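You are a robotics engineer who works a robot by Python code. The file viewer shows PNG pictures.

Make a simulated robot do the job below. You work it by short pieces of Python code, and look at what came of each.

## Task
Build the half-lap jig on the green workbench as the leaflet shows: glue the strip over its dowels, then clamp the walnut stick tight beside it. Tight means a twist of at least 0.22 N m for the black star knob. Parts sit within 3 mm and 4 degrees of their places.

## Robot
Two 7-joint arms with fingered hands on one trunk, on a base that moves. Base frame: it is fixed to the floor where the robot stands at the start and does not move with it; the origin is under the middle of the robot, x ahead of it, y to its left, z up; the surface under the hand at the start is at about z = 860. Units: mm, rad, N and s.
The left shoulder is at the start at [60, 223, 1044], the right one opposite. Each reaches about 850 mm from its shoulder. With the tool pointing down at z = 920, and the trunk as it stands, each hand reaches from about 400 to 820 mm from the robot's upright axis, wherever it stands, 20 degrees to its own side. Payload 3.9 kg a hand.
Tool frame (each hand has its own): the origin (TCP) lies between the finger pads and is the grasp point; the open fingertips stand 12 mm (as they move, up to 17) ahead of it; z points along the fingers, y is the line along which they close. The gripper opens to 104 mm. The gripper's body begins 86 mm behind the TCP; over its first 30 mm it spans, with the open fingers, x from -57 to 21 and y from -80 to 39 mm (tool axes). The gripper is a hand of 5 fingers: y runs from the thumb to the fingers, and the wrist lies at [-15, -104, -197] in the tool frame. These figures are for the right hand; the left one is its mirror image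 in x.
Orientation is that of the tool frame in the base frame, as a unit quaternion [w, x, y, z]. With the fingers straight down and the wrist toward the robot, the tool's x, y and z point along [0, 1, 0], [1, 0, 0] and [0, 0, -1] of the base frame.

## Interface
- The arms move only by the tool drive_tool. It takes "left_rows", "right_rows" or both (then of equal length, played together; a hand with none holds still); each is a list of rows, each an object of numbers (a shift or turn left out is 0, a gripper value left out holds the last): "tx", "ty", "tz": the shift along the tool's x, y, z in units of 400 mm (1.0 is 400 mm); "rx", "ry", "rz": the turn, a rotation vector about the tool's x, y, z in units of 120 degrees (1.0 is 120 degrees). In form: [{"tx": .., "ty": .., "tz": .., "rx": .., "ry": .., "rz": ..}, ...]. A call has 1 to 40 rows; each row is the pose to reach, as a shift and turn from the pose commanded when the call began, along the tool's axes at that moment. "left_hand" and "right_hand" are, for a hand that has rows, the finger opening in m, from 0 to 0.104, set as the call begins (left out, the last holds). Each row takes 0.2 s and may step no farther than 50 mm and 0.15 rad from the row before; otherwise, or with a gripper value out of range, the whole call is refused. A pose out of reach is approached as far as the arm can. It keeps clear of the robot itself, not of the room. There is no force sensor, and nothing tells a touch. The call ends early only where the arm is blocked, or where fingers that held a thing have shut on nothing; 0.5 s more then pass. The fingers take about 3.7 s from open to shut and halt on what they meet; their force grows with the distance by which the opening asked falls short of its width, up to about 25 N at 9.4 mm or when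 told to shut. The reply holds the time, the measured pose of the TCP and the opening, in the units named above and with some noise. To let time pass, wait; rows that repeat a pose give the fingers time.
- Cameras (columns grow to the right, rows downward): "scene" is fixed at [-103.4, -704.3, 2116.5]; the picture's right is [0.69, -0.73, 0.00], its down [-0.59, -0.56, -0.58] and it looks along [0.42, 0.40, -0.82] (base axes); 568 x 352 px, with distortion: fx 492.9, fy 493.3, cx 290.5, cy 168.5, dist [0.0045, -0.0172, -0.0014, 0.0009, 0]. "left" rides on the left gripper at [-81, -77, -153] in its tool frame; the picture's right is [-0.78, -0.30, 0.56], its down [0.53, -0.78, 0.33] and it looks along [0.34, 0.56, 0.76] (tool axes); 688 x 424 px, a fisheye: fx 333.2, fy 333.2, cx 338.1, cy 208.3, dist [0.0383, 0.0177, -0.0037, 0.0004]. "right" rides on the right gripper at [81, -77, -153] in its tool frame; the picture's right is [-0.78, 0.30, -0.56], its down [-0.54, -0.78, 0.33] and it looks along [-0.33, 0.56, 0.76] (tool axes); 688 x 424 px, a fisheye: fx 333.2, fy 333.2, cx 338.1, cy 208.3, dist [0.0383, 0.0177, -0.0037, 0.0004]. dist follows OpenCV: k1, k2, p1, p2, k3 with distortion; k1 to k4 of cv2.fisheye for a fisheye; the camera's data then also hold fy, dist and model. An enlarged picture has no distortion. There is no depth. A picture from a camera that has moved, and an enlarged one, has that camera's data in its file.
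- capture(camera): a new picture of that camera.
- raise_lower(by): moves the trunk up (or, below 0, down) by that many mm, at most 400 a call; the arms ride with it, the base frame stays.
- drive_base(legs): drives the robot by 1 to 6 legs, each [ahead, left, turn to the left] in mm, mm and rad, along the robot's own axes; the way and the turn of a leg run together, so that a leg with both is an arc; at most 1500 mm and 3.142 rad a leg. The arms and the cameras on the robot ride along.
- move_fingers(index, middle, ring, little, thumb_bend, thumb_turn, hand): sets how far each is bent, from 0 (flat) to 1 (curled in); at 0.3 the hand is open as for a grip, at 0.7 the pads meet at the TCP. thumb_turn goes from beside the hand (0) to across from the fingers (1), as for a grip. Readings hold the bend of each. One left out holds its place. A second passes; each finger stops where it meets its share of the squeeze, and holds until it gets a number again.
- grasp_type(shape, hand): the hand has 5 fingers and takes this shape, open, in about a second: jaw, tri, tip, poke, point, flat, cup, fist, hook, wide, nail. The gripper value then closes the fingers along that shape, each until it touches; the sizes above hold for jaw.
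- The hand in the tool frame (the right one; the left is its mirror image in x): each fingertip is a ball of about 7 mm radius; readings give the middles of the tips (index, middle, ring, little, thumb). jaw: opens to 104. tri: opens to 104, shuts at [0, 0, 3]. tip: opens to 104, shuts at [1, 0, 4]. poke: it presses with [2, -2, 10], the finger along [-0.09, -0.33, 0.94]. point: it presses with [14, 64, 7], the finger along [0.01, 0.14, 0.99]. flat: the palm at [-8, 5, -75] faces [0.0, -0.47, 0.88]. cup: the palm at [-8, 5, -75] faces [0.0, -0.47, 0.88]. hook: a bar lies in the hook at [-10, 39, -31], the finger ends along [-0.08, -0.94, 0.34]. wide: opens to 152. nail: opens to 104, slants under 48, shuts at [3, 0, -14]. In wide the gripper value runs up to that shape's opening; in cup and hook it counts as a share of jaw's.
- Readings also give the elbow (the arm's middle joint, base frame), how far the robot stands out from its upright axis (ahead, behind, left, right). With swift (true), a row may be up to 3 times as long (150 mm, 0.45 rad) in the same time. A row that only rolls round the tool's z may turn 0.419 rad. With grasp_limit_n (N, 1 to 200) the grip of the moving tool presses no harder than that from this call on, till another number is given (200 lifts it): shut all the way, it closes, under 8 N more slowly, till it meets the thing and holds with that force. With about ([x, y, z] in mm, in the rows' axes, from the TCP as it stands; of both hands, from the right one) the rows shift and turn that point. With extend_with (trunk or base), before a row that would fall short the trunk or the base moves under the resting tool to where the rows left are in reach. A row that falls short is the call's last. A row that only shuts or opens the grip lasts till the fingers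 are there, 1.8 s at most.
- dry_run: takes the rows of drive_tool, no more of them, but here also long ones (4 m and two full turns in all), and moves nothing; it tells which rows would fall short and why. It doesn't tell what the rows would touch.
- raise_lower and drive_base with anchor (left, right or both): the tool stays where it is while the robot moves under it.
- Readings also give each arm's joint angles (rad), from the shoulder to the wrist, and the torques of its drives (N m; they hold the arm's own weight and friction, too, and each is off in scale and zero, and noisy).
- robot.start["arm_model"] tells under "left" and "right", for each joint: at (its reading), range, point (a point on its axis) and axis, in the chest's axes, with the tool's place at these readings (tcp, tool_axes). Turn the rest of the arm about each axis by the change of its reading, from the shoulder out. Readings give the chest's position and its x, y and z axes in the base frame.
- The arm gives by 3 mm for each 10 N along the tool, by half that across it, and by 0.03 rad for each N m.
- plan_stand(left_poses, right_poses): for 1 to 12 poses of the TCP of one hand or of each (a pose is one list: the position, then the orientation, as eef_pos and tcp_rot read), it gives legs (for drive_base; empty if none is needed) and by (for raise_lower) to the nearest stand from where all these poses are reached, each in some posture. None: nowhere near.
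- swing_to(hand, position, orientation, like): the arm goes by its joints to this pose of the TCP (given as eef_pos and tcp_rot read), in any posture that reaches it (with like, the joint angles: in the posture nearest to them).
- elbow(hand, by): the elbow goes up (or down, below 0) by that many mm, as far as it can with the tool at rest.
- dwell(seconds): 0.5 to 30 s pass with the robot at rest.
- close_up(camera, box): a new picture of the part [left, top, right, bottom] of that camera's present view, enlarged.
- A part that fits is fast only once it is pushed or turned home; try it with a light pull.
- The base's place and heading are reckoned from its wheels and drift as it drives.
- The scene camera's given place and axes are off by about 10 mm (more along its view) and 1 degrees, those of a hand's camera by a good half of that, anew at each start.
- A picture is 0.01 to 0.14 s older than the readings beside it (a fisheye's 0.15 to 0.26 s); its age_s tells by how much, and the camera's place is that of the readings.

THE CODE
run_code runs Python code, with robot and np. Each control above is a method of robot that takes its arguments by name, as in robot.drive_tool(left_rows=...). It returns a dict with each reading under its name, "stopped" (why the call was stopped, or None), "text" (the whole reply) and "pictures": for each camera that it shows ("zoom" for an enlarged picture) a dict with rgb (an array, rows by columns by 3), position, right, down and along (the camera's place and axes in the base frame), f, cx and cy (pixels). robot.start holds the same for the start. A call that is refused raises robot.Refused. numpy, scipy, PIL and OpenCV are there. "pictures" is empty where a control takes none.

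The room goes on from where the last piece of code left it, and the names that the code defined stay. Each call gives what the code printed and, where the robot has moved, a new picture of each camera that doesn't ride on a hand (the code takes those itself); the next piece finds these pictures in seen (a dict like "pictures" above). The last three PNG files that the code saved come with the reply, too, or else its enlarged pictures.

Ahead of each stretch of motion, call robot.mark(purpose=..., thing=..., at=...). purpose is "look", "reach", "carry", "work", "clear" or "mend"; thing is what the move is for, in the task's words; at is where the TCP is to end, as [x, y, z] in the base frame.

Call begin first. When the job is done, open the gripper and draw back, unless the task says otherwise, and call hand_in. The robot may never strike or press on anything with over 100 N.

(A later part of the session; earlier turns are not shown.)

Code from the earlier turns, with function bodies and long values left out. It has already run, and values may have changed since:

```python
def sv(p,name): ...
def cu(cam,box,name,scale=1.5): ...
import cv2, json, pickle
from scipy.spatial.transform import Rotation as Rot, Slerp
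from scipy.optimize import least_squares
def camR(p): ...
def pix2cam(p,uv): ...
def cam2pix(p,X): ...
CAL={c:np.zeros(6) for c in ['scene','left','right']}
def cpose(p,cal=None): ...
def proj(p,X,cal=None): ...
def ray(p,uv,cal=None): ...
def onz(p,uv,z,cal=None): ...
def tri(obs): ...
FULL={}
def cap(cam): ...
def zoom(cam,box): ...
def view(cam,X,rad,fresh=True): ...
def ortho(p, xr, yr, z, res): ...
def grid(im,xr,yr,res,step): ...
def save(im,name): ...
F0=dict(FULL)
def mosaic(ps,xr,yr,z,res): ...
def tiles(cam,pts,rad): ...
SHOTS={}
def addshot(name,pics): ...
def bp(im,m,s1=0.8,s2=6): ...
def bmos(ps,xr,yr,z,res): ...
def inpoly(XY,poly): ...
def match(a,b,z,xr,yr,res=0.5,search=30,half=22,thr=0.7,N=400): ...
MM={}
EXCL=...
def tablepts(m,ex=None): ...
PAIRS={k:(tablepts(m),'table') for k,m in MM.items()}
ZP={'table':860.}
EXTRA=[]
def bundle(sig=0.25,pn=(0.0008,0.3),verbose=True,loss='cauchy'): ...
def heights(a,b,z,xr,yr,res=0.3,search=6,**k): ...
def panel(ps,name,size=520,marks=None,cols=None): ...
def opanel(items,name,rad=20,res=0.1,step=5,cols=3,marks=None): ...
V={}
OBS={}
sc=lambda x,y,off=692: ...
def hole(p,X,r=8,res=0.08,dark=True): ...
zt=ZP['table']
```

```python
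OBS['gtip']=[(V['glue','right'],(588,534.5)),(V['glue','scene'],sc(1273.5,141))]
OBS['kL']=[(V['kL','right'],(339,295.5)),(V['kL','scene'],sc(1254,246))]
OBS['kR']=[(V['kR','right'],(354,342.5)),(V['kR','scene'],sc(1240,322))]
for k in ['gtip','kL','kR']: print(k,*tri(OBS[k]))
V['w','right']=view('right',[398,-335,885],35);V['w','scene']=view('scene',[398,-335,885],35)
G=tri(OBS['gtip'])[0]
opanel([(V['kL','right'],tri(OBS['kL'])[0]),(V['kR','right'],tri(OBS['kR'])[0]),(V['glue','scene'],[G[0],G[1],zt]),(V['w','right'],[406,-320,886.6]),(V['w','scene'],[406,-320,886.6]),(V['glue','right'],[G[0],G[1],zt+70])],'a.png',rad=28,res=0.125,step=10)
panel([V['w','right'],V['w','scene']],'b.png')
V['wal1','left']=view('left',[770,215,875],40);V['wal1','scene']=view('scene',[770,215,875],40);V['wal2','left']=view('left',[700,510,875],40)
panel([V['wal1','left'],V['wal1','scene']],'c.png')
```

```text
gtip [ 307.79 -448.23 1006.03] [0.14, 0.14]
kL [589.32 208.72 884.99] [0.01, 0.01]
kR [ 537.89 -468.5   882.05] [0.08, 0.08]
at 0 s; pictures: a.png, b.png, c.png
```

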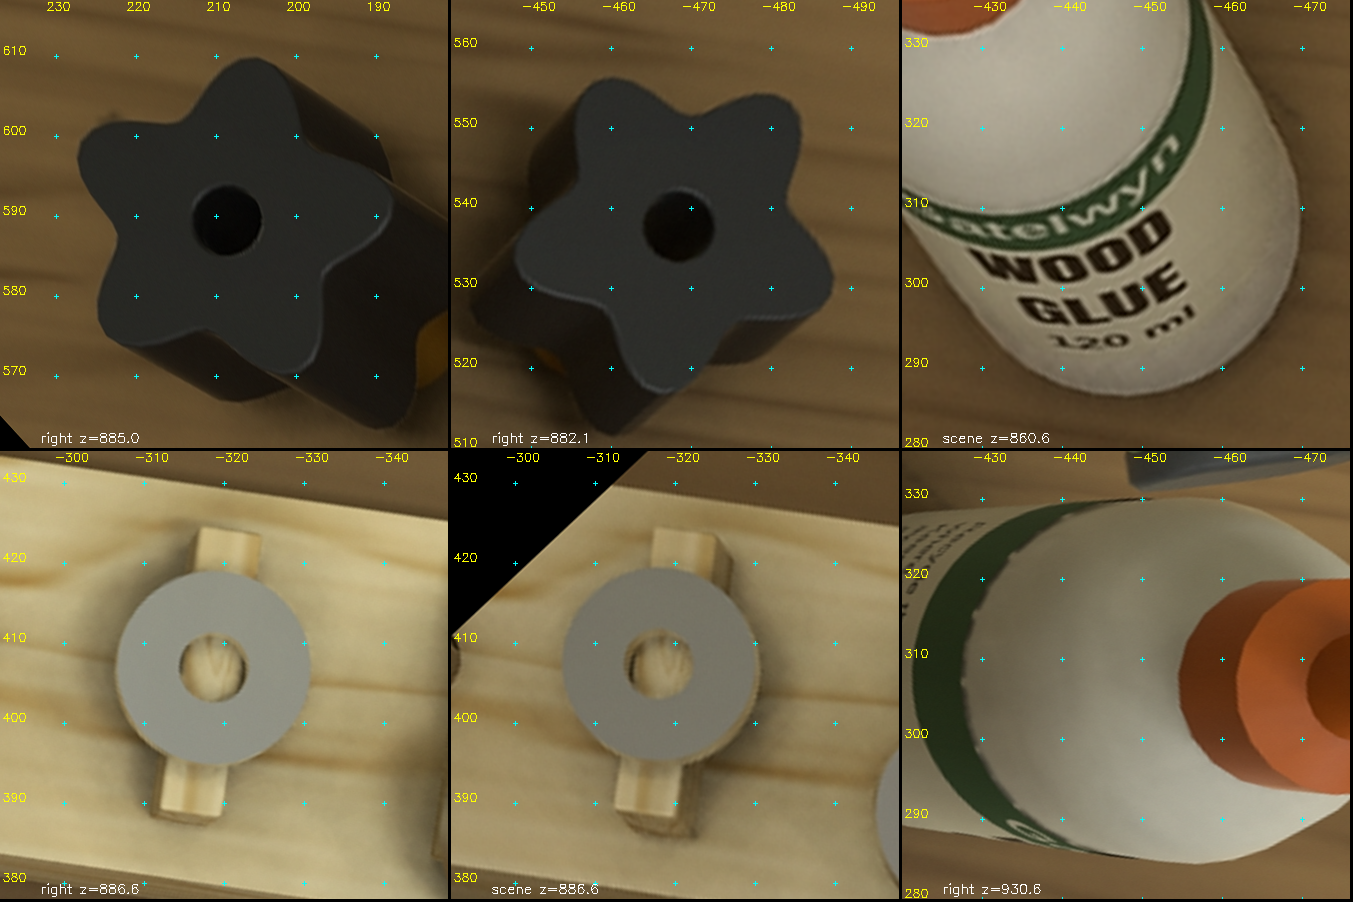

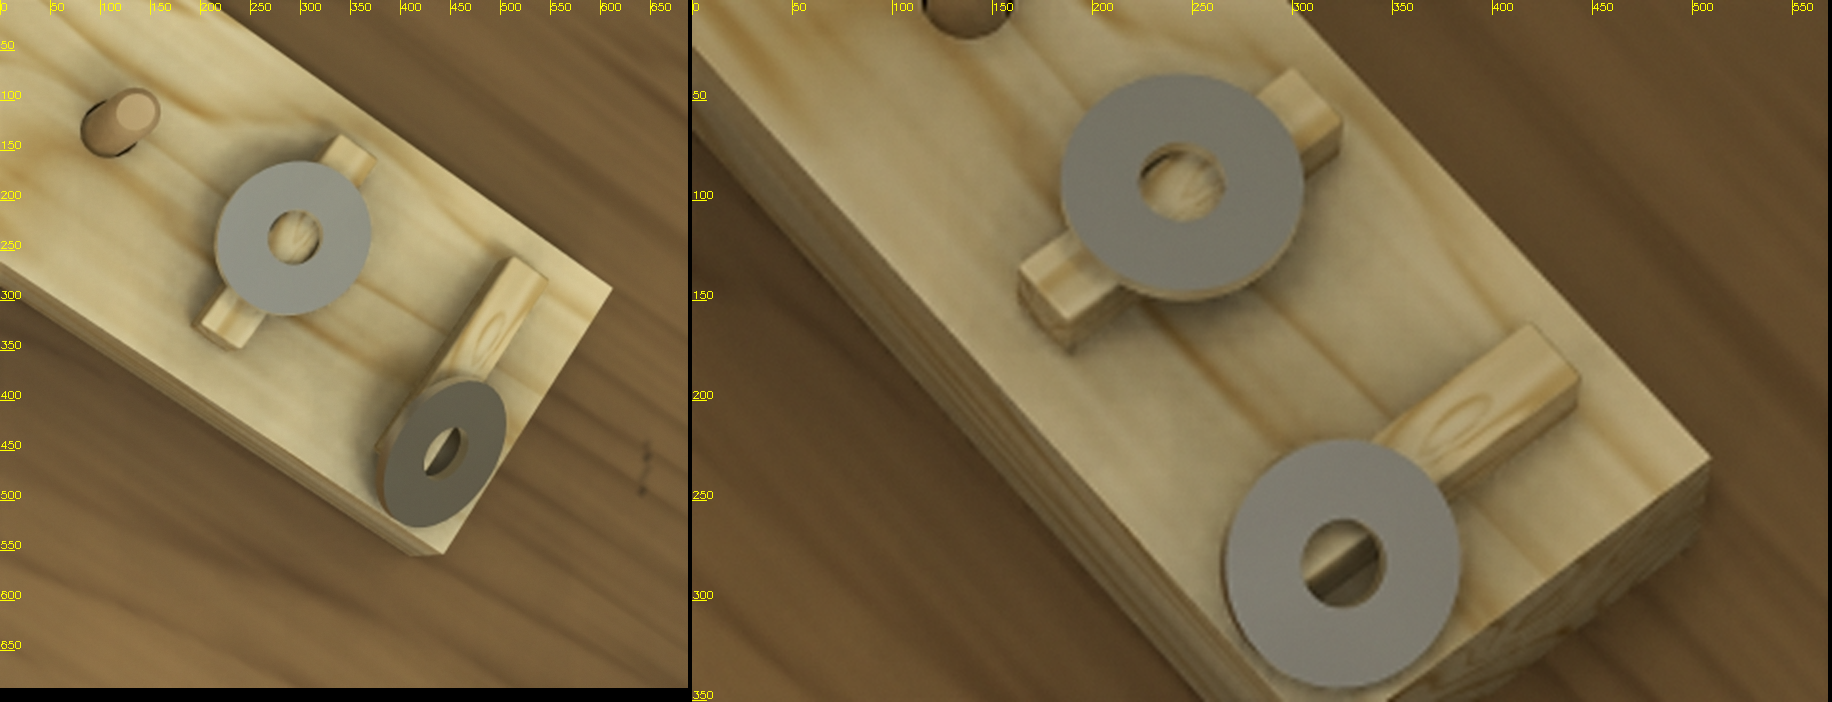

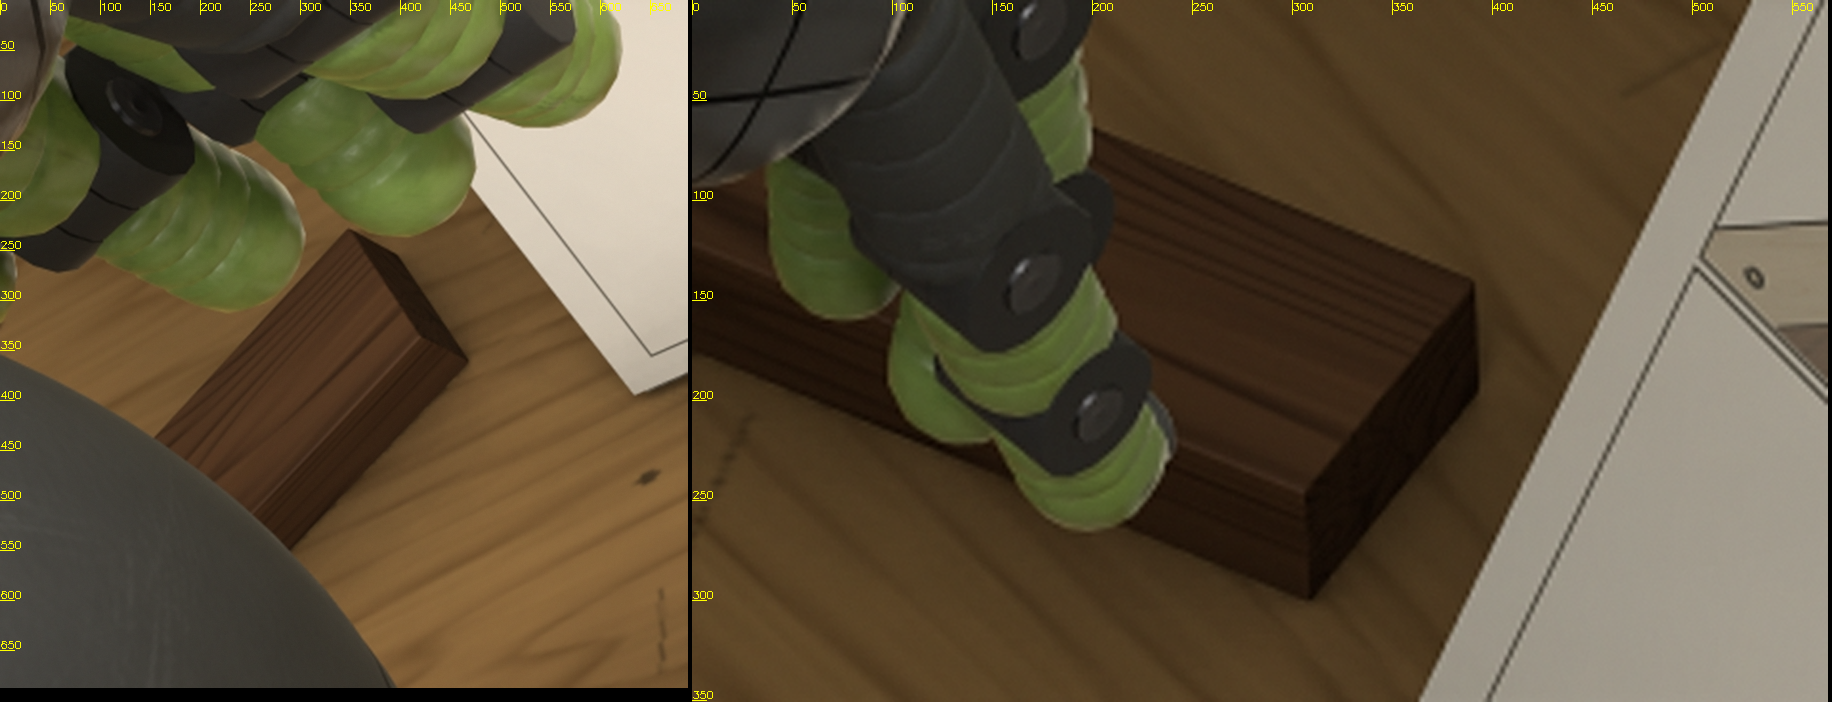

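```python
OBS['walA']=[(V['wal1','left'],(351,229)),(V['wal1','scene'],sc(1474,282))]
OBS['walB']=[(V['wal1','left'],(421,335)),(V['wal1','scene'],sc(1305,493))]
OBS['walC']=[(V['wal1','left'],(469,360)),(V['wal1','scene'],sc(1310,600))]
OBS['w1']=[(V['w','right'],(294.5,237)),(V['w','scene'],sc(1182.5,180.5))]
OBS['w2']=[(V['w','right'],(445.5,453)),(V['w','scene'],sc(1343.5,563))]
for k in ['walA','walB','walC','w1','w2']: print(k,*tri(OBS[k]))
it=[]
for nm,c,X in [('bFL','left',(604,10,zt+18)),('bFR','left',(580,-160,zt+18)),('bNL','scene',(283,58,zt+18)),('bNR','scene',(260,-112,zt+18)),('tFe','left',(660,91,zt+18)),('tNe','scene',(355,113,zt+18)),('wal2','left',(705,495,zt+20)),('wal1','left',(770,215,zt+20))]:
    V[nm,c]=view(c,X,40);it.append((V[nm,c],X))
opanel(it,'a.png',rad=35,res=0.2,step=10,cols=4)
```

```text
walA [794.46 203.3  877.74] [0.12, 0.12]
walB [756.03 193.28 878.36] [0.1, 0.1]
walC [756.33 193.6  860.46] [0.1, 0.1]
w1 [ 406.7  -318.39  888.31] [0.17, 0.17]
w2 [ 387.11 -357.11  886.64] [0.11, 0.11]
at 0 s; pictures: a.png
```

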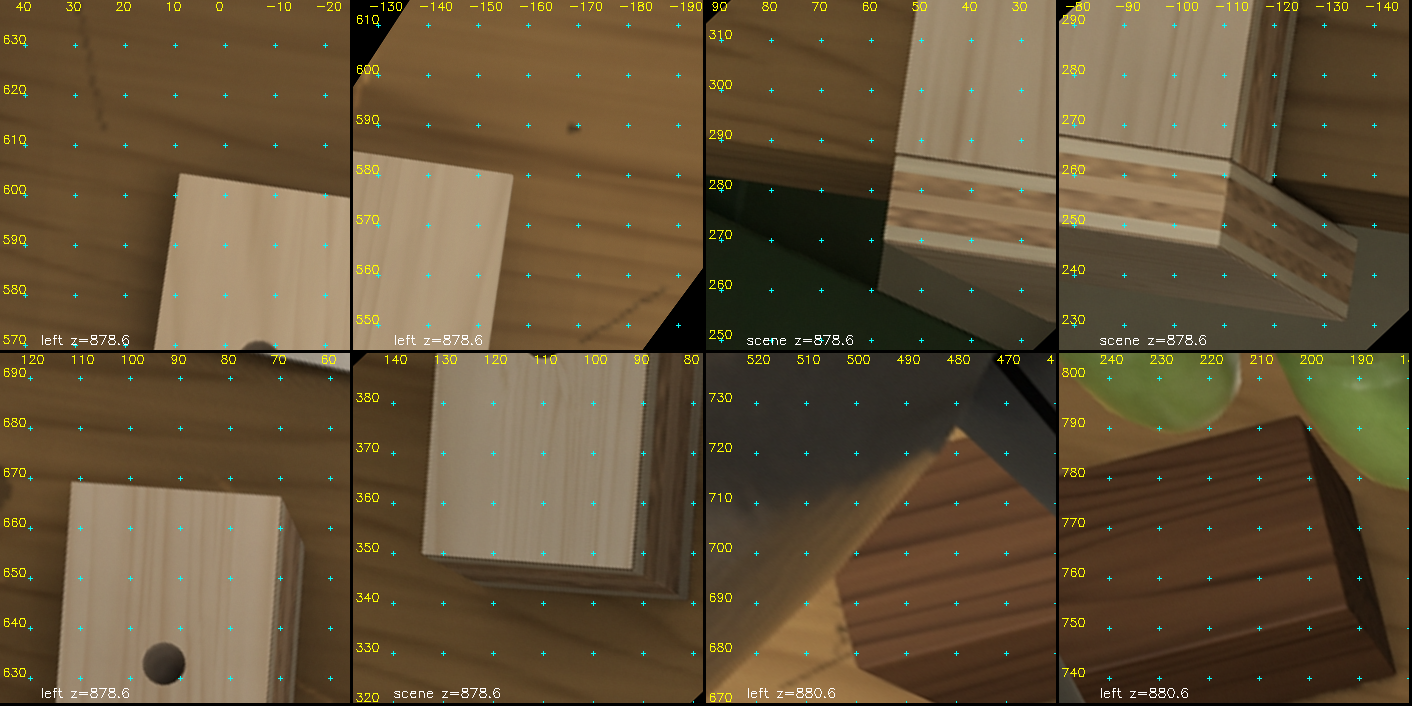

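```python
def q2R(q): return Rot.from_quat([q[1],q[2],q[3],q[0]]).as_matrix()
def R2q(R): q=Rot.from_matrix(R).as_quat();return [float(q[3]),float(q[0]),float(q[1]),float(q[2])]
def down(yaw):
    a=np.radians(yaw);return np.array([[-np.sin(a),np.cos(a),0],[np.cos(a),np.sin(a),0],[0,0,-1.]]).T
def rot(ax,deg): ax=np.array(ax,float);return Rot.from_rotvec(ax/np.linalg.norm(ax)*np.radians(deg)).as_matrix()
ST=dict(robot.start)
CMD={h:(np.array(ST[h+'_eef_pos'],float),down(0)) for h in ('left','right')}
def row(base,p,R):
    t=base[1].T@(np.array(p,float)-base[0])/400;w=Rot.from_matrix(base[1].T@R).as_rotvec()/np.radians(120)
    return dict(zip(['tx','ty','tz','rx','ry','rz'],map(float,np.r_[t,w])))
def dry(h,poses):
    try: r=robot.dry_run(**{h+'_rows':[row(CMD[h],p,R) for p,R in poses]});return r['text']
    except robot.Refused as e: return 'REF '+str(e)
for y in (0,30,60,82,100):
    print(y,dry('right',[((416,-251,950),down(y)),((416,-251,893),down(y)),((416,-251,960),down(y)),((567,-7,960),down(y)),((567,-7,890),down(y)),((567,-7,960),down(y)),((411,-286,950),down(y)),((329,28,950),down(y)),((329,28,890),down(y))]))
print('strip',dry('left',[((513,101,950),down(-94)),((513,101,872),down(-94)),((513,101,960),down(-94)),((448,10,960),down(-98)),((448,10,890),down(-98)),((448,10,960),down(-98)),((735,353,950),down(14.6)),((735,353,875),down(14.6)),((735,353,960),down(14.6)),((442,-30,960),down(-98)),((442,-30,900),down(-98))]))
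for y in (73,-107): print('bar',y,dry('right',[((485,-578,950),down(y)),((485,-578,872),down(y)),((485,-578,960),down(y)),((473,-28,960),down(-8)),((473,-28,905),down(-8))]))
```

```text
0 right hand would fall short: row 4, 5, 6, 7, 8, 9 (row 4: joint 2 at its end (1 is at the shoulder); short by 90.0 mm and 0.0 rad; another posture of the arm reaches the last pose; with extend_with the robot looks for a place from which the rows are in reach)
right fingertips at the last pose, as now bent (base frame): [[386.0, 35.0, 888.0], [387.0, 18.0, 887.0], [387.0, 1.0, 891.0], [385.0, -14.0, 910.0], [269.0, 29.0, 889.0]]
30 right hand would fall short: row 4, 5, 6, 8, 9 (row 4: joint 2 at its end (1 is at the shoulder); short by 50.0 mm and 0.0 rad; another posture of the arm reaches the last pose; with extend_with the robot looks for a place from which the rows are in reach)
right fingertips at the last pose, as now bent (base frame): [[375.0, 63.0, 888.0], [385.0, 49.0, 887.0], [393.0, 34.0, 891.0], [399.0, 20.0, 910.0], [277.0, -1.0, 889.0]]
60 right hand would fall short: row 4, 5, 6, 8, 9 (row 4: joint 2 at its end (1 is at the shoulder); short by 43.0 mm and 0.0 rad; another posture of the arm reaches the last pose; with extend_with the robot looks for a place from which the rows are in reach)
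right fingertips at the last pose, as now bent (base frame): [[352.0, 82.0, 888.0], [367.0, 74.0, 887.0], [382.0, 66.0, 891.0], [394.0, 57.0, 910.0], [299.0, -22.0, 889.0]]
82 right hand would fall short: row 4, 5, 6, 7, 8, 9 (row 4: joint 1, 2 at its end (1 is at the shoulder); short by 58.0 mm and 0.0 rad; another posture of the arm reaches the last pose; with extend_with the robot looks for a place from which the rows are in reach)
right fingertips at the last pose, as now bent (base frame): [[330.0, 87.0, 888.0], [347.0, 86.0, 887.0], [364.0, 83.0, 891.0], [379.0, 79.0, 910.0], [320.0, -30.0, 889.0]]
100 right hand would fall short: row 4, 5, 6, 7, 8, 9 (row 4: joint 1, 2 at its end (1 is at the shoulder); short by 86.0 mm and 0.0 rad; another posture of the arm reaches the last pose; with extend_with the robot looks for a place from which the rows are in reach)
right fingertips at the last pose, as now bent (base frame): [[312.0, 85.0, 888.0], [329.0, 89.0, 887.0], [345.0, 92.0, 891.0], [361.0, 92.0, 910.0], [338.0, -29.0, 889.0]]
strip every row is in reach
left fingertips at the last pose, as now bent (base frame): [[426.0, -85.0, 898.0], [443.0, -88.0, 897.0], [460.0, -91.0, 901.0], [475.0, -90.0, 920.0], [449.0, 30.0, 899.0]]
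bar 73 right hand would fall short: row 4, 5 (row 4: joint 2 at its end (1 is at the shoulder); short by 47.0 mm and 0.122 rad; another posture of the arm reaches the last pose; with extend_with the robot looks for a place from which the rows are in reach)
right fingertips at the last pose, as now bent (base frame): [[530.0, -29.0, 903.0], [529.0, -46.0, 902.0], [527.0, -63.0, 906.0], [523.0, -78.0, 925.0], [414.0, -19.0, 904.0]]
bar -107 right hand would fall short: row 4, 5 (row 4: joint 2 at its end (1 is at the shoulder); short by 87.0 mm and 0.262 rad; another posture of the arm reaches the last pose; with extend_with the robot looks for a place from which the rows are in reach)
right fingertips at the last pose, as now bent (base frame): [[530.0, -29.0, 903.0], [529.0, -46.0, 902.0], [527.0, -63.0, 906.0], [523.0, -78.0, 925.0], [414.0, -19.0, 904.0]]
at 0 s; pictures: scene
```

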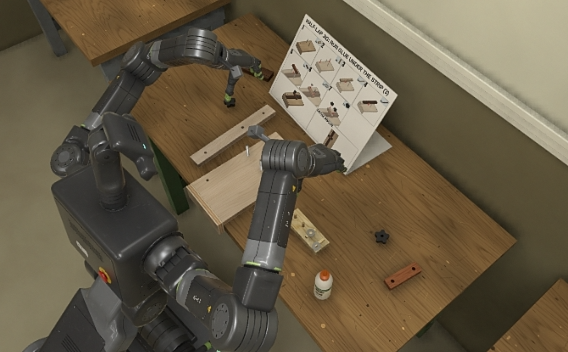

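```python
AM=robot.start['arm_model']
def _rod(a,t):
    K=np.array([[0,-a[2],a[1]],[a[2],0,-a[0]],[-a[1],a[0],0]]);return np.eye(3)+np.sin(t)*K+(1-np.cos(t))*K@K
AX={h:[np.array(a)/np.linalg.norm(a) for a in AM[h]['axis']] for h in AM};PT={h:np.array(AM[h]['point']) for h in AM}
RNG=np.array(AM['left']['range'])
def chest(st=None):
    st=st or ST;return np.array(st['chest position'],float),np.array(st['chest axes'],float).T
def fk(h,q,ch=None,full=False):
    cp,cR=ch or chest();R=cR.copy();t=cp.copy();pts=[];axs=[]
    for i in range(7):
        pts.append(R@PT[h][i]+t);axs.append(R@AX[h][i])
        Ri=_rod(AX[h][i],q[i]-AM[h]['at'][i]);t=t+R@(PT[h][i]-Ri@PT[h][i]);R=R@Ri
    p=R@np.array(AM[h]['tcp'])+t;Rt=R@np.array(AM[h]['tool_axes']).T
    return (p,Rt,np.array(pts),np.array(axs)) if full else (p,Rt)
def ik(h,p,R,q0,ch=None,it=60,cen=0.05):
    q=np.array(q0,float);mid=RNG.mean(1);hw=(RNG[:,1]-RNG[:,0])/2
    for k in range(it):
        pp,RR,pts,axs=fk(h,q,ch,True);e=np.r_[(np.array(p)-pp)/300,Rot.from_matrix(R@RR.T).as_rotvec()]
        J=np.r_[np.cross(axs,pp-pts).T/300,axs.T];Ji=J.T@np.linalg.inv(J@J.T+1e-4*np.eye(6))
        dq=Ji@e
        if k<it-8: dq+=(np.eye(7)-Ji@J)@(-cen*8*((q-mid)/hw)**5)
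        n=np.abs(dq).max();q=np.clip(q+dq*min(1,0.3/max(n,1e-9)),RNG[:,0],RNG[:,1])
    pp,RR=fk(h,q,ch);return q,np.linalg.norm(pp-p)+300*np.linalg.norm(Rot.from_matrix(R@RR.T).as_rotvec())
def margin(q): return float(np.minimum(q-RNG[:,0],RNG[:,1]-q).min())
print(fk('right',ST['right_joint angles'])[0])
qn=np.array([1.8,0.6,-1.0,1.7,1.2,-1.5,1.0])
def show(h,p,R,lab='',q0=qn,ch=None):
    q,e=ik(h,np.array(p,float),R,q0,ch);pts=fk(h,q,ch,True)[2];print(lab,q,'err %.0f m %.2f'%(e,margin(q)),'elb',pts[3].round(),'wr',pts[5].round());return q
for nm,p in dict(d1=(416,-251,893),hF=(567,-7,890),hN=(329,28,890),s1=(478,6,930),s2=(468,-63,930)).items():
    for y in (-60,-30,0,30,60,90,120,150): show('right',p,down(y),'%s %d'%(nm,y))
```

```text
[ 389.98 -316.44 1182.36]
d1 -60 [ 2.26  0.84 -1.97  2.29  1.39 -1.83  2.39] err 0 m 0.18 elb [ 268. -453. 1152.] wr [ 351. -168. 1090.]
d1 -30 [ 2.05  1.07 -1.71  2.42  1.14 -1.72  1.81] err 0 m 0.10 elb [ 227. -501. 1093.] wr [ 318. -212. 1090.]
d1 0 [ 1.7   1.28 -1.32  2.43  1.13 -1.44  1.15] err 0 m 0.09 elb [ 172. -531. 1043.] wr [ 312. -266. 1090.]
d1 30 [ 1.41  1.38 -1.02  2.31  1.41 -1.18  0.43] err 0 m 0.20 elb [ 139. -540. 1027.] wr [ 333. -316. 1090.]
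d1 60 [ 1.3   1.33 -0.91  2.12  1.79 -1.2  -0.3 ] err 0 m 0.39 elb [ 151. -536. 1014.] wr [ 377. -349. 1090.]
d1 90 [ 1.4   1.2  -0.99  1.91  2.03 -1.43 -0.86] err 0 m 0.58 elb [ 191. -521. 1008.] wr [ 431. -355. 1090.]
d1 120 [ 1.64  1.07 -1.29  1.74  2.19 -1.65 -1.34] err 0 m 0.36 elb [ 235. -500. 1031.] wr [ 481. -334. 1090.]
d1 150 [ 1.85  0.93 -1.57  1.63  2.27 -1.83 -1.8 ] err 0 m 0.17 elb [ 273. -472. 1066.] wr [ 514. -290. 1090.]
hF -60 [ 2.08 -0.04 -1.92  1.25  1.51 -1.76  2.23] err 0 m 0.25 elb [ 372. -192. 1144.] wr [ 502.   76. 1087.]
hF -30 [ 2.03  0.15 -1.79  1.53  1.24 -1.6   1.88] err 0 m 0.40 elb [ 376. -253. 1130.] wr [ 469.   32. 1087.]
hF 0 [ 1.88  0.34 -1.61  1.68  1.07 -1.43  1.39] err 0 m 0.58 elb [ 374. -312. 1086.] wr [ 463.  -22. 1087.]
hF 30 [ 1.72  0.45 -1.4   1.68  1.14 -1.24  0.74] err 0 m 0.77 elb [ 365. -346. 1039.] wr [ 484.  -72. 1087.]
hF 60 [ 1.62  0.45 -1.24  1.53  1.44 -1.19 -0.01] err 0 m 0.82 elb [ 362. -347. 1011.] wr [ 528. -105. 1087.]
hF 90 [ 1.61  0.35 -1.17  1.25  1.75 -1.36 -0.71] err 0 m 0.64 elb [ 373. -316. 1007.] wr [ 582. -111. 1087.]
hF 120 [ 1.69  0.17 -1.24  0.87  1.96 -1.65 -1.33] err 0 m 0.36 elb [ 387. -258. 1031.] wr [ 632.  -90. 1087.]
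hF 150 [ 1.79 -0.19 -1.26  0.2   1.84 -2.01 -2.07] err 15 m 0.00 elb [ 378. -142. 1063.] wr [ 665.  -46. 1087.]
hN -60 [ 2.49 -0.2  -1.92  1.93  2.03 -1.57  2.88] err 0 m 0.12 elb [ 300. -140. 1253.] wr [ 264.  111. 1087.]
hN -30 [ 2.39 -0.07 -1.81  2.14  1.67 -1.58  2.62] err 0 m 0.33 elb [ 325. -181. 1234.] wr [ 231.   67. 1087.]
hN 0 [ 2.24  0.11 -1.73  2.32  1.34 -1.55  2.22] err 0 m 0.20 elb [ 350. -240. 1197.] wr [ 225.   13. 1087.]
hN 30 [ 2.04  0.34 -1.62  2.4   1.14 -1.4   1.63] err 0 m 0.11 elb [ 363. -313. 1133.] wr [ 246.  -37. 1087.]
hN 60 [ 1.8   0.51 -1.44  2.36  1.23 -1.21  0.88] err 0 m 0.15 elb [ 356. -364. 1060.] wr [ 290.  -70. 1087.]
hN 90 [ 1.64  0.53 -1.3   2.2   1.56 -1.16  0.1 ] err 0 m 0.31 elb [ 352. -371. 1018.] wr [ 344.  -76. 1087.]
hN 120 [ 1.59  0.44 -1.25  2.    1.88 -1.31 -0.56] err 0 m 0.52 elb [ 363. -344. 1002.] wr [ 394.  -55. 1087.]
hN 150 [ 1.65  0.31 -1.33  1.79  2.11 -1.51 -1.09] err 0 m 0.50 elb [ 378. -302. 1019.] wr [ 427.  -11. 1087.]
s1 -60 [ 2.32 -0.04 -1.96  1.56  1.77 -1.74  2.45] err 0 m 0.27 elb [ 339. -192. 1215.] wr [ 413.   89. 1127.]
s1 -30 [ 2.25  0.14 -1.83  1.79  1.47 -1.63  2.11] err 0 m 0.38 elb [ 349. -248. 1198.] wr [ 380.   45. 1127.]
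s1 0 [ 2.11  0.33 -1.67  1.95  1.25 -1.49  1.64] err 0 m 0.52 elb [ 357. -310. 1153.] wr [ 374.   -9. 1127.]
s1 30 [ 1.91  0.49 -1.48  1.97  1.23 -1.31  1.03] err 0 m 0.54 elb [ 355. -358. 1094.] wr [ 395.  -59. 1127.]
s1 60 [ 1.75  0.53 -1.3   1.86  1.46 -1.21  0.3 ] err 0 m 0.65 elb [ 353. -372. 1049.] wr [ 439.  -92. 1127.]
s1 90 [ 1.67  0.47 -1.2   1.65  1.77 -1.31 -0.4 ] err 0 m 0.69 elb [ 362. -353. 1027.] wr [ 493.  -98. 1127.]
s1 120 [ 1.7   0.34 -1.23  1.39  2.02 -1.54 -0.99] err 0 m 0.47 elb [ 376. -313. 1037.] wr [ 543.  -77. 1127.]
s1 150 [ 1.81  0.18 -1.38  1.12  2.2  -1.8  -1.53] err 0 m 0.21 elb [ 386. -261. 1066.] wr [ 576.  -33. 1127.]
s2 -60 [ 2.36  0.17 -1.98  1.78  1.73 -1.71  2.48] err 0 m 0.29 elb [ 332. -258. 1225.] wr [ 403.   20. 1127.]
s2 -30 [ 2.26  0.35 -1.84  1.99  1.43 -1.64  2.1 ] err 0 m 0.37 elb [ 336. -317. 1194.] wr [ 370.  -24. 1127.]
s2 0 [ 2.09  0.56 -1.65  2.11  1.23 -1.5   1.57] err 0 m 0.40 elb [ 333. -379. 1139.] wr [ 364.  -78. 1127.]
s2 30 [ 1.88  0.71 -1.43  2.1   1.26 -1.31  0.92] err 0 m 0.41 elb [ 320. -420. 1080.] wr [ 385. -128. 1127.]
s2 60 [ 1.71  0.74 -1.25  1.97  1.54 -1.22  0.2 ] err 0 m 0.54 elb [ 316. -429. 1041.] wr [ 429. -161. 1127.]
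s2 90 [ 1.65  0.66 -1.17  1.75  1.85 -1.34 -0.47] err 0 m 0.66 elb [ 331. -408. 1024.] wr [ 483. -167. 1127.]
s2 120 [ 1.7   0.53 -1.24  1.51  2.09 -1.57 -1.04] err 0 m 0.44 elb [ 353. -372. 1037.] wr [ 533. -146. 1127.]
s2 150 [ 1.82  0.38 -1.42  1.3   2.25 -1.8  -1.55] err 0 m 0.21 elb [ 371. -327. 1069.] wr [ 566. -102. 1127.]
at 0 s; pictures: none, as the robot has not moved
```

```python
def upd(r):
    for k,v in r.items():
        if k not in('pictures','text'): ST[k]=v
    if r.get('stopped'): print('STOPPED:',r['stopped'])
    return r
def meas(h): return np.array(ST[h+'_eef_pos'],float),q2R(ST[h+'_tcp_rot'])
def err(h):
    p,R=meas(h);return p-CMD[h][0],Rot.from_matrix(R@CMD[h][1].T).as_rotvec()
def rep(h,more=False):
    e,w=err(h);print(h,'t',ST['time_s'],'pos',ST[h+'_eef_pos'],'err',e,'mrad',(w*1000).round(),'open',ST[h+'_opening'])
    if more: print('  q',ST[h+'_joint angles'],'tq',ST[h+'_joint torques'],'\n  tips',ST[h+'_fingertips'],'bend',ST[h+'_bend'],'chest',ST['chest position'],'base',ST['robot x, y, heading'])
def plan(h,wps,v=40,w=0.13,sm=1.5,start=None):
    # wps: (p,R[,v]) ; v mm per row; returns one pose per row, corners rounded
    p0,R0=start or CMD[h];ts=[0];ps=[np.array(p0,float)];Rs=[R0]
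    for wp in wps:
        p=np.array(wp[0],float);R=wp[1] if len(wp)>1 and wp[1] is not None else Rs[-1];vv=wp[2] if len(wp)>2 else v
        dt=max(np.linalg.norm(p-ps[-1])/vv,Rot.from_matrix(R@Rs[-1].T).magnitude()/w,1e-3)
        ts.append(ts[-1]+dt);ps.append(p);Rs.append(R)
    ps=np.array(ps);sl=Slerp(ts,Rot.from_matrix(np.array(Rs)));T=ts[-1];n=max(1,int(np.ceil(T+sm-1e-6)));out=[]
    for i in range(1,n+1):
        tt=np.clip(i/n*(T+sm)-np.linspace(0,sm,15),0,T)
        out.append((np.array([np.interp(tt,ts,ps[:,k]).mean() for k in range(3)]),sl(tt).mean().as_matrix()))
    out[-1]=(ps[-1],Rs[-1]);return out
LOG=[]
def run(left=None,right=None,lo=None,ro=None,**kw):
    P={h:p for h,p in (('left',left),('right',right)) if p};n=max(len(p) for p in P.values())
    for h in P: P[h]=list(P[h])+[P[h][-1]]*(n-len(P[h]))
    for i in range(0,n,40):
        a={h+'_rows':[row(CMD[h],p,R) for p,R in P[h][i:i+40]] for h in P}
        if i==0:
            if lo is not None: a['left_hand']=lo/1000
            if ro is not None: a['right_hand']=ro/1000
        r=upd(robot.drive_tool(**a,**kw));LOG.append(dict(ST))
        for h in P: CMD[h]=P[h][i:i+40][-1]
        if r.get('stopped'):
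            print(r['text'][:600])
            for h in P: CMD[h]=meas(h)
            break
    return r
def go(h,wps,o=None,v=40,w=0.13,sm=1.5,**kw):
    r=run(**{h:plan(h,wps,v,w,sm),h[0]+'o':o},**kw);rep(h);return r
def grip(h,o,n=1,**kw):
    r=run(**{h:[CMD[h]]*n,h[0]+'o':o},**kw);rep(h);return r
def mark(pu,th,at): robot.mark(purpose=pu,thing=th,at=[round(float(v),1) for v in at])
D1=tri(OBS['d1'])[0]
pA=np.array([408,-262,1000.]);qA=show('right',pA,down(55))
q0=np.array(ST['right_joint angles'])
for s in np.linspace(0,1,6):
    p,R,pts,_=fk('right',q0+(qA-q0)*s,full=True);print(p,R[:,2],pts[3])
print(dry('left',[((540,150,1120),down(-40)),((565,215,1000),down(-94))]))
show('left',(565,215,1000),down(-94));show('left',(513,101,872),down(-94));
```

```text
[ 1.72  1.31 -1.    2.05  1.93 -1.42 -0.14] err 0 m 0.47 elb [ 163. -534. 1052.] wr [ 360. -356. 1197.]
[ 389.98 -316.44 1182.36] [-0.  0. -1.] [  41.15 -466.16 1262.1 ]
[ 368.28 -384.49 1146.81] [ 0.01  0.09 -1.  ] [   8.51 -506.33 1199.08]
[ 364.57 -404.18 1094.15] [ 0.    0.17 -0.99] [  10.21 -534.16 1131.68]
[ 378.31 -379.66 1046.38] [-0.03  0.19 -0.98] [  43.98 -548.18 1076.59]
[ 396.83 -325.47 1015.51] [-0.04  0.14 -0.99] [  99.91 -547.92 1047.45]
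[ 408. -262. 1000.] [ 0.  0. -1.] [ 162.93 -533.88 1051.56]
every row is in reach
left fingertips at the last pose, as now bent (base frame): [[553.0, 160.0, 998.0], [570.0, 157.0, 997.0], [587.0, 155.0, 1001.0], [602.0, 157.0, 1020.0], [567.0, 276.0, 999.0]]
 [ 1.86  0.68 -1.23  1.11  2.07 -1.69 -1.05] err 0 m 0.31 elb [ 325.  415. 1080.] wr [ 587.  318. 1197.]
 [ 1.53  0.66 -1.16  1.56  1.84 -1.38 -0.78] err 0 m 0.63 elb [326. 410. 993.] wr [ 535.  204. 1069.]
at 0 s; pictures: scene
```

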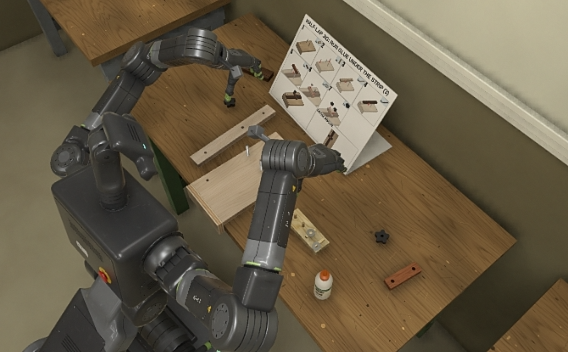

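```python
pA=np.array([414,-255,1005.]);qA=show('right',pA,down(55))
mark('reach','first dowel',[416.7,-251,893])
r=upd(robot.swing_to(hand='right',position=list(map(float,pA)),orientation=R2q(down(55)),like=list(map(float,qA))));CMD['right']=(pA,down(55));rep('right',True)
r=upd(robot.grasp_type(shape='tip',hand='right'));rep('right',True);print(r['text'])
save(cap('right')['rgb'],'a.png')
```

```text
[ 1.76  1.27 -1.03  2.03  1.92 -1.42 -0.12] err 0 m 0.48 elb [ 173. -530. 1055.] wr [ 366. -349. 1202.]
right t 3.9 pos [414.7, -255.5, 1004.5] err [ 0.7 -0.5 -0.5] mrad [-1.  4. -1.] open 103.8
  q [1.716, 1.26, -0.967, 2.035, 1.911, -1.442, -0.099] tq [12.75, -0.22, 8.18, -1.7, 0.11, 0.92, -0.01] 
  tips [[5.8, 58.7, 3.0], [-11.4, 59.8, 4.7], [-28.2, 58.5, -0.5], [-43.3, 56.7, -19.1], [-0.3, -58.8, 2.3]] bend [0.3, 0.3, 0.3, 0.3, 0.3, 0.97] chest [22.2, -1.6, 1049.4] base [-0.8, -2.0, -0.002]
right t 4.8 pos [414.7, -255.5, 1004.7] err [ 0.7 -0.5 -0.3] mrad [ 3.  1. -5.] open 103.4
  q [1.716, 1.26, -0.967, 2.035, 1.911, -1.44, -0.099] tq [12.26, 0.4, 7.96, -1.39, 0.01, 0.97, -0.03] 
  tips [[1.0, 58.2, 3.2], [-10.1, -4.5, -43.0], [-25.2, -8.6, -50.1], [-36.7, -8.9, -56.4], [-0.3, -58.8, 2.3]] bend [0.31, 0.9, 0.92, 0.92, 0.3, 0.97] chest [22.1, -1.6, 1049.4] base [-0.8, -2.0, -0.002]
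time_s: 4.8
left_eef_pos: [508.3, 37.7, 1135.1]
left_tcp_rot: [-0.001, 0.707, 0.707, 0.0]
left_opening: 103.5
left_shape: jaw
left_bend: [0.3, 0.3, 0.3, 0.3, 0.3, 0.97]
left_fingertips: [[-6.4, 57.9, 3.0], [11.2, 58.3, 4.2], [27.6, 60.6, 0.3], [42.9, 56.6, -19.3], [-0.8, -59.6, 2.3]]
left_joint angles: [2.054, 0.269, -1.002, 1.552, 1.197, -2.012, 1.103]
left_joint torques: [13.74, -0.34, 6.15, -1.1, -0.67, 0.47, 0.01]
left_elbow: [361.0, 296.0, 1151.6]
right_eef_pos: [414.7, -255.5, 1004.7]
right_tcp_rot: [-0.001, 0.303, 0.953, 0.001]
right_opening: 103.4
right_shape: tip
right_bend: [0.31, 0.9, 0.92, 0.92, 0.3, 0.97]
right_fingertips: [[1.0, 58.2, 3.2], [-10.1, -4.5, -43.0], [-25.2, -8.6, -50.1], [-36.7, -8.9, -56.4], [-0.3, -58.8, 2.3]]
right_joint angles: [1.716, 1.26, -0.967, 2.035, 1.911, -1.44, -0.099]
right_joint torques: [12.26, 0.4, 7.96, -1.39, 0.01, 0.97, -0.03]
right_elbow: [178.6, -531.0, 1053.3]
trunk travel left (down, up): [-169.0, 222.0]
robot x, y, heading: [-0.8, -2.0, -0.002]
stands out: [584.0, 426.0, 367.0, 605.0]
chest position: [22.1, -1.6, 1049.4]
chest axes: [[0.9842, 0.0003, -0.1772], [0.0, 1.0, 0.0015], [0.1772, -0.0015, 0.9842]]
at 5 s; pictures: scene, a.png
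```

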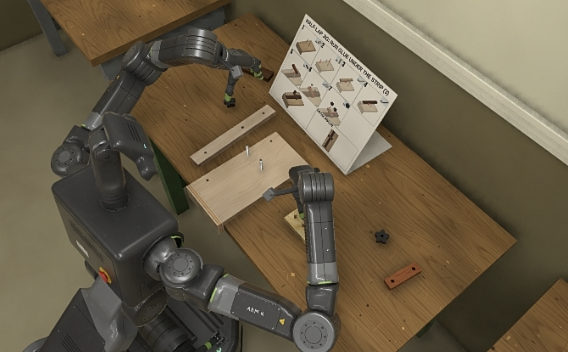

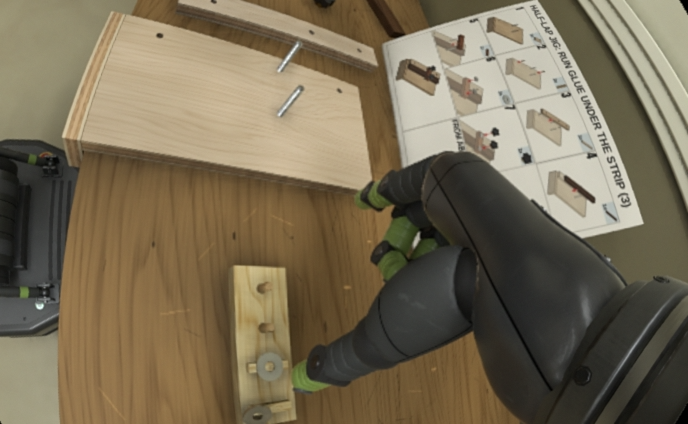

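```python
import inspect
def camtool(h,p=None):
    p=p or FULL[h];tp,tR=meas(h);return tR.T@p['R0'],tR.T@(np.array(p['position'])-tp)
cap('left')
CT={h:camtool(h) for h in('left','right')}
for h in CT:
    tp,tR=np.array(robot.start[h+'_eef_pos']),q2R(robot.start[h+'_tcp_rot']);p=F0[h]
    print(h,CT[h][1],tR.T@(np.array(p['position'])-tp),Rot.from_matrix((tR.T@p['R0']).T@CT[h][0]).as_rotvec()*1000)
RTC={h:-CT[h][0].T@CT[h][1] for h in CT}
def bundle(sig=0.25,pn=(0.0025,0.3),verbose=True):
    cams=list(CAL);sh=[s for s in SHOTS if SHOTS[s]['cam']!='scene' and any(s in k[:2] for k in PAIRS)];zs=list(ZP)
    x0=np.r_[np.concatenate([CAL[c] for c in cams]),[ZP[z] for z in zs],np.concatenate([SHOTS[s].get('fix',np.zeros(6)) for s in sh])]
    def un(x):
        cal={c:x[6*i:6*i+6] for i,c in enumerate(cams)};Z=dict(zip(zs,x[18:18+len(zs)]));o=18+len(zs)
        fx={s:x[o+6*i:o+6*i+6] for i,s in enumerate(sh)};poses={}
        for s in SHOTS:
            R,p=cpose(SHOTS[s]['p'],cal)
            if s in fx: p=p+R@fx[s][3:];R=R@Rot.from_rotvec(fx[s][:3]).as_matrix()
            poses[s]=(R,p)
        return cal,Z,fx,poses
    def prs(Z,poses):
        out={}
        for k,(m,zn) in PAIRS.items():
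            if len(m)==0: continue
            X=[]
            for s,d in ((k[0],m[:,:3]),(k[1],m[:,3:6])):
                R,o=poses[s];D=d@R.T;X.append(o[:2]+D[:,:2]*((Z[zn]-o[2])/D[:,2])[:,None])
            out[k]=X[0]-X[1]
        return out
    def f(x,sg):
        cal,Z,fx,poses=un(x);r=[]
        for k,e in prs(Z,poses).items():
            n=np.linalg.norm(e,axis=1)/sg;w=np.sqrt(np.log1p(n*n)+1e-12)/(n+1e-6);r.append((e/sg*w[:,None]).ravel()*min(1,np.sqrt(40/len(e))))
        for c in cams:
            s=(0.012,10) if c=='scene' else (0.007,4);r+= [cal[c][:3]/s[0],cal[c][3:]/s[1]]
        for s in fx: r+=[fx[s][:3]/pn[0],(fx[s][3:]+np.cross(fx[s][:3],RTC[SHOTS[s]['cam']]))/pn[1]]
        r.append([(Z['table']-860)/5])
        for g in EXTRA: r.append(g(cal,Z,poses))
        return np.concatenate(r)
    xs=np.r_[np.tile([.01]*3+[5]*3,3),[3]*len(zs),np.tile([.001]*3+[.3]*3,len(sh))]
    for sg in [1.5,sig]:
        s=least_squares(f,x0,args=(sg,),x_scale=xs,max_nfev=30);x0=s.x
    cal,Z,fx,poses=un(x0);CAL.update({c:cal[c].copy() for c in cal});ZP.update(Z)
    for k in fx:
        SHOTS[k]['fix']=fx[k].copy()
        for p in SHOTS[k]['pics']+SHOTS[k].get('more',[]): p['fix']=fx[k].copy()
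    sd=np.sqrt(np.diag(np.linalg.pinv(s.jac.T@s.jac)))
    if verbose:
        for i,c in enumerate(cams): print(c,cal[c][:3]*1000,cal[c][3:],'sd',sd[6*i:6*i+3]*1000,sd[6*i+3:6*i+6])
        print({k:round(float(v),2) for k,v in Z.items()},sd[18:18+len(zs)])
        print({'-'.join(k):(len(e),round(float(np.median(np.linalg.norm(e,axis=1))),2)) for k,e in prs(Z,poses).items()})
        for k in fx: R=poses[k][0];print(' fix',k,R@fx[k][:3]*1000,R@(fx[k][3:]+np.cross(fx[k][:3],RTC[SHOTS[k]['cam']])))
SHOTS['L0']['more']=[p for (n,c),p in V.items() if c=='left'];SHOTS['R0']['more']=[p for (n,c),p in V.items() if c=='right']
S1=[view('scene',(x,y,860),75) for x in (310,430,550,660) for y in (-190,-60,70,200)]
addshot('S1',S1)
addshot('R1',tiles('right',[(x,y,860) for x in (300,390,480,570) for y in (-330,-250,-170,-80,30,130)],55))
ZP['board']=878.6
BOARD=[(597,4),(576,-150),(272,-105),(294,47)]
def boardpts(m): return m[inpoly(m[:,9:11],BOARD)] if len(m) else m
def link(a,bs,search=6,xr=(200,850),yr=(-600,560),board=True):
    for b in bs:
        m=tablepts(match(a,b,ZP['table'],xr,yr,search=search,N=1500,thr=0.65))
        if len(m)>5: PAIRS[a,b]=(m,'table')
        if board:
            m=boardpts(match(a,b,ZP['board'],(260,610),(-160,60),search=search,N=500,thr=0.65))
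            if len(m)>5: PAIRS[a,b,'b']=(m,'board')
link('R1',['S1','S','R0','L0']);link('R0',['S1','L0'],3);link('L0',['S1'],3)
bundle()
for k in ['d1','d2','s1','s2']: print(k,*tri(OBS[k]))
save(np.zeros((8,8,3)),'a.png')
```

```text
left [ -80.98  -76.12 -152.81] [ -81.22  -76.22 -152.58] [-0.25  1.97 -0.74]
right [  81.12  -77.36 -154.  ] [  79.99  -77.64 -151.88] [-2.23 -1.39 -4.  ]
scene [-10.16   5.35   1.69] [ 2.93 -4.23  7.9 ] sd [0.37 2.54 3.59] [2.79 1.52 3.23]
left [-3.55 10.03 -1.51] [-0.86  5.35  0.18] sd [3.25 2.7  3.8 ] [1.57 1.45 1.92]
right [-1.97  3.34  0.56] [-2.27 -4.64  0.11] sd [2.86 2.2  3.58] [1.42 0.98 1.86]
{'table': 862.98, 'board': 880.83} [2.54 2.53]
{'L0-R0': (63, 0.09), 'S-R0': (134, 0.1), 'S-L0': (54, 0.09), 'R1-S1': (38, 0.12), 'R1-S1-b': (26, 0.32), 'R1-S': (30, 0.12), 'R1-S-b': (10, 0.64), 'R1-R0': (63, 0.08), 'R1-R0-b': (22, 0.27), 'R1-L0': (51, 0.08), 'R1-L0-b': (14, 0.13), 'R0-S1': (54, 0.09), 'R0-S1-b': (25, 0.23), 'R0-L0': (73, 0.09), 'R0-L0-b': (17, 0.1), 'L0-S1': (57, 0.09), 'L0-S1-b': (13, 0.07)}
 fix L0 [-1.14  0.7  -0.25] [-0.02  0.02 -0.01]
 fix R0 [-0.66  0.41  0.5 ] [ 0.06 -0.   -0.02]
 fix R1 [ 0.25 -0.12 -1.05] [-0.05 -0.02  0.02]
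d1 [ 416.36 -246.4   898.14] [0.01, 0.01]
d2 [ 411.25 -280.87  898.5 ] [0.06, 0.06]
s1 [477.13   9.62 932.08] [0.13, 0.13]
s2 [467.09 -59.56 931.92] [0.06, 0.06]
at 5 s; pictures: a.png
```

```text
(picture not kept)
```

```python
np.set_printoptions(precision=2)
for h in ('left','right'):
    for lab,p,st in (('0',F0[h],robot.start),('1',FULL[h],ST)):
        tp,tR=fk(h,st[h+'_joint angles'],chest(st))
        print(h,lab,'cam',p['position'],'in fk frame',tR.T@(np.array(p['position'])-tp),Rot.from_matrix(tR.T@p['R0']).as_rotvec()*1000,'fk-reading',tp-st[h+'_eef_pos'],Rot.from_matrix(tR@q2R(st[h+'_tcp_rot']).T).as_rotvec()*1000)
print(Rot.from_matrix(down(0).T@F0['right']['R0']).as_rotvec()*1000,Rot.from_matrix(down(55).T@FULL['right']['R0']).as_rotvec()*1000,Rot.from_matrix(down(0).T@F0['left']['R0']).as_rotvec()*1000,Rot.from_matrix(down(0).T@FULL['left']['R0']).as_rotvec()*1000)
def tips(h):
    tp,tR=meas(h);return tp+np.array(ST[h+'_fingertips'])@tR.T
def sphere_panel(items,name,r=7,rad=16,size=330,cols=4):
    ims=[]
    for p,X in items:
        R,o=cpose(p);d=(X-o)/np.linalg.norm(X-o);a=np.cross(d,[0,0,1]);a/=np.linalg.norm(a);b=np.cross(d,a)
        g=np.linspace(-rad,rad,size);U,W=np.meshgrid(g,g);uv=proj(p,X+U.reshape(-1,1)*a+W.reshape(-1,1)*b).astype(np.float32)
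        im=cv2.remap(np.ascontiguousarray(p['rgb']),uv[:,0].reshape(size,size),uv[:,1].reshape(size,size),cv2.INTER_CUBIC)
        cv2.circle(im,(size//2,size//2),int(r/rad*size/2),(255,0,255),1,cv2.LINE_AA);cv2.putText(im,p['cam'],(4,14),0,0.45,(255,255,255),1);ims.append(im)
    while len(ims)%cols: ims.append(np.zeros_like(ims[0]))
    save(np.vstack([np.hstack(ims[i:i+cols]) for i in range(0,len(ims),cols)]),name)
TR,TL=tips('right'),tips('left')
it=[(view('right',TR[0],20),TR[0]),(view('right',TR[4],20),TR[4]),(view('left',TR[0],20),TR[0]),(view('scene',TR[4],20),TR[4]),(view('left',TL[0],20),TL[0]),(view('left',TL[4],20),TL[4]),(view('scene',TL[0],20),TL[0]),(view('scene',TL[4],20),TL[4])]
TIPV=it
sphere_panel(it,'a.png')
```

```text
left 0 cam [ 432.5  -43.6 1287.9] in fk frame [ -84.31  -75.09 -152.37] [ -671.04  -671.23 -2507.43] fk-reading [-1.07  3.58  0.5 ] [ 2.91 -0.69  0.64]
left 1 cam [ 432.4  -43.5 1287.9] in fk frame [ -83.68  -73.54 -152.41] [ -672.86  -667.   -2506.97] fk-reading [-2.27  2.55  0.48] [-1.16 -2.33  0.5 ]
right 0 cam [ 313.4 -238.2 1334.3] in fk frame [  78.24  -76.74 -151.87] [-672.04  671.96 2508.53] fk-reading [-0.52  1.86  0.16] [ 0.09 -1.94  1.21]
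right 1 cam [ 304.  -272.2 1158.8] in fk frame [  78.02  -77.27 -152.78] [-669.64  671.85 2506.85] fk-reading [-2.4   1.44  1.34] [-2.47 -1.36  1.09]
[-671.72  670.8  2508.91] [-671.54  671.28 2510.22] [ -672.91  -669.64 -2507.4 ] [ -673.75  -668.   -2507.14]
at 5 s; pictures: a.png
```

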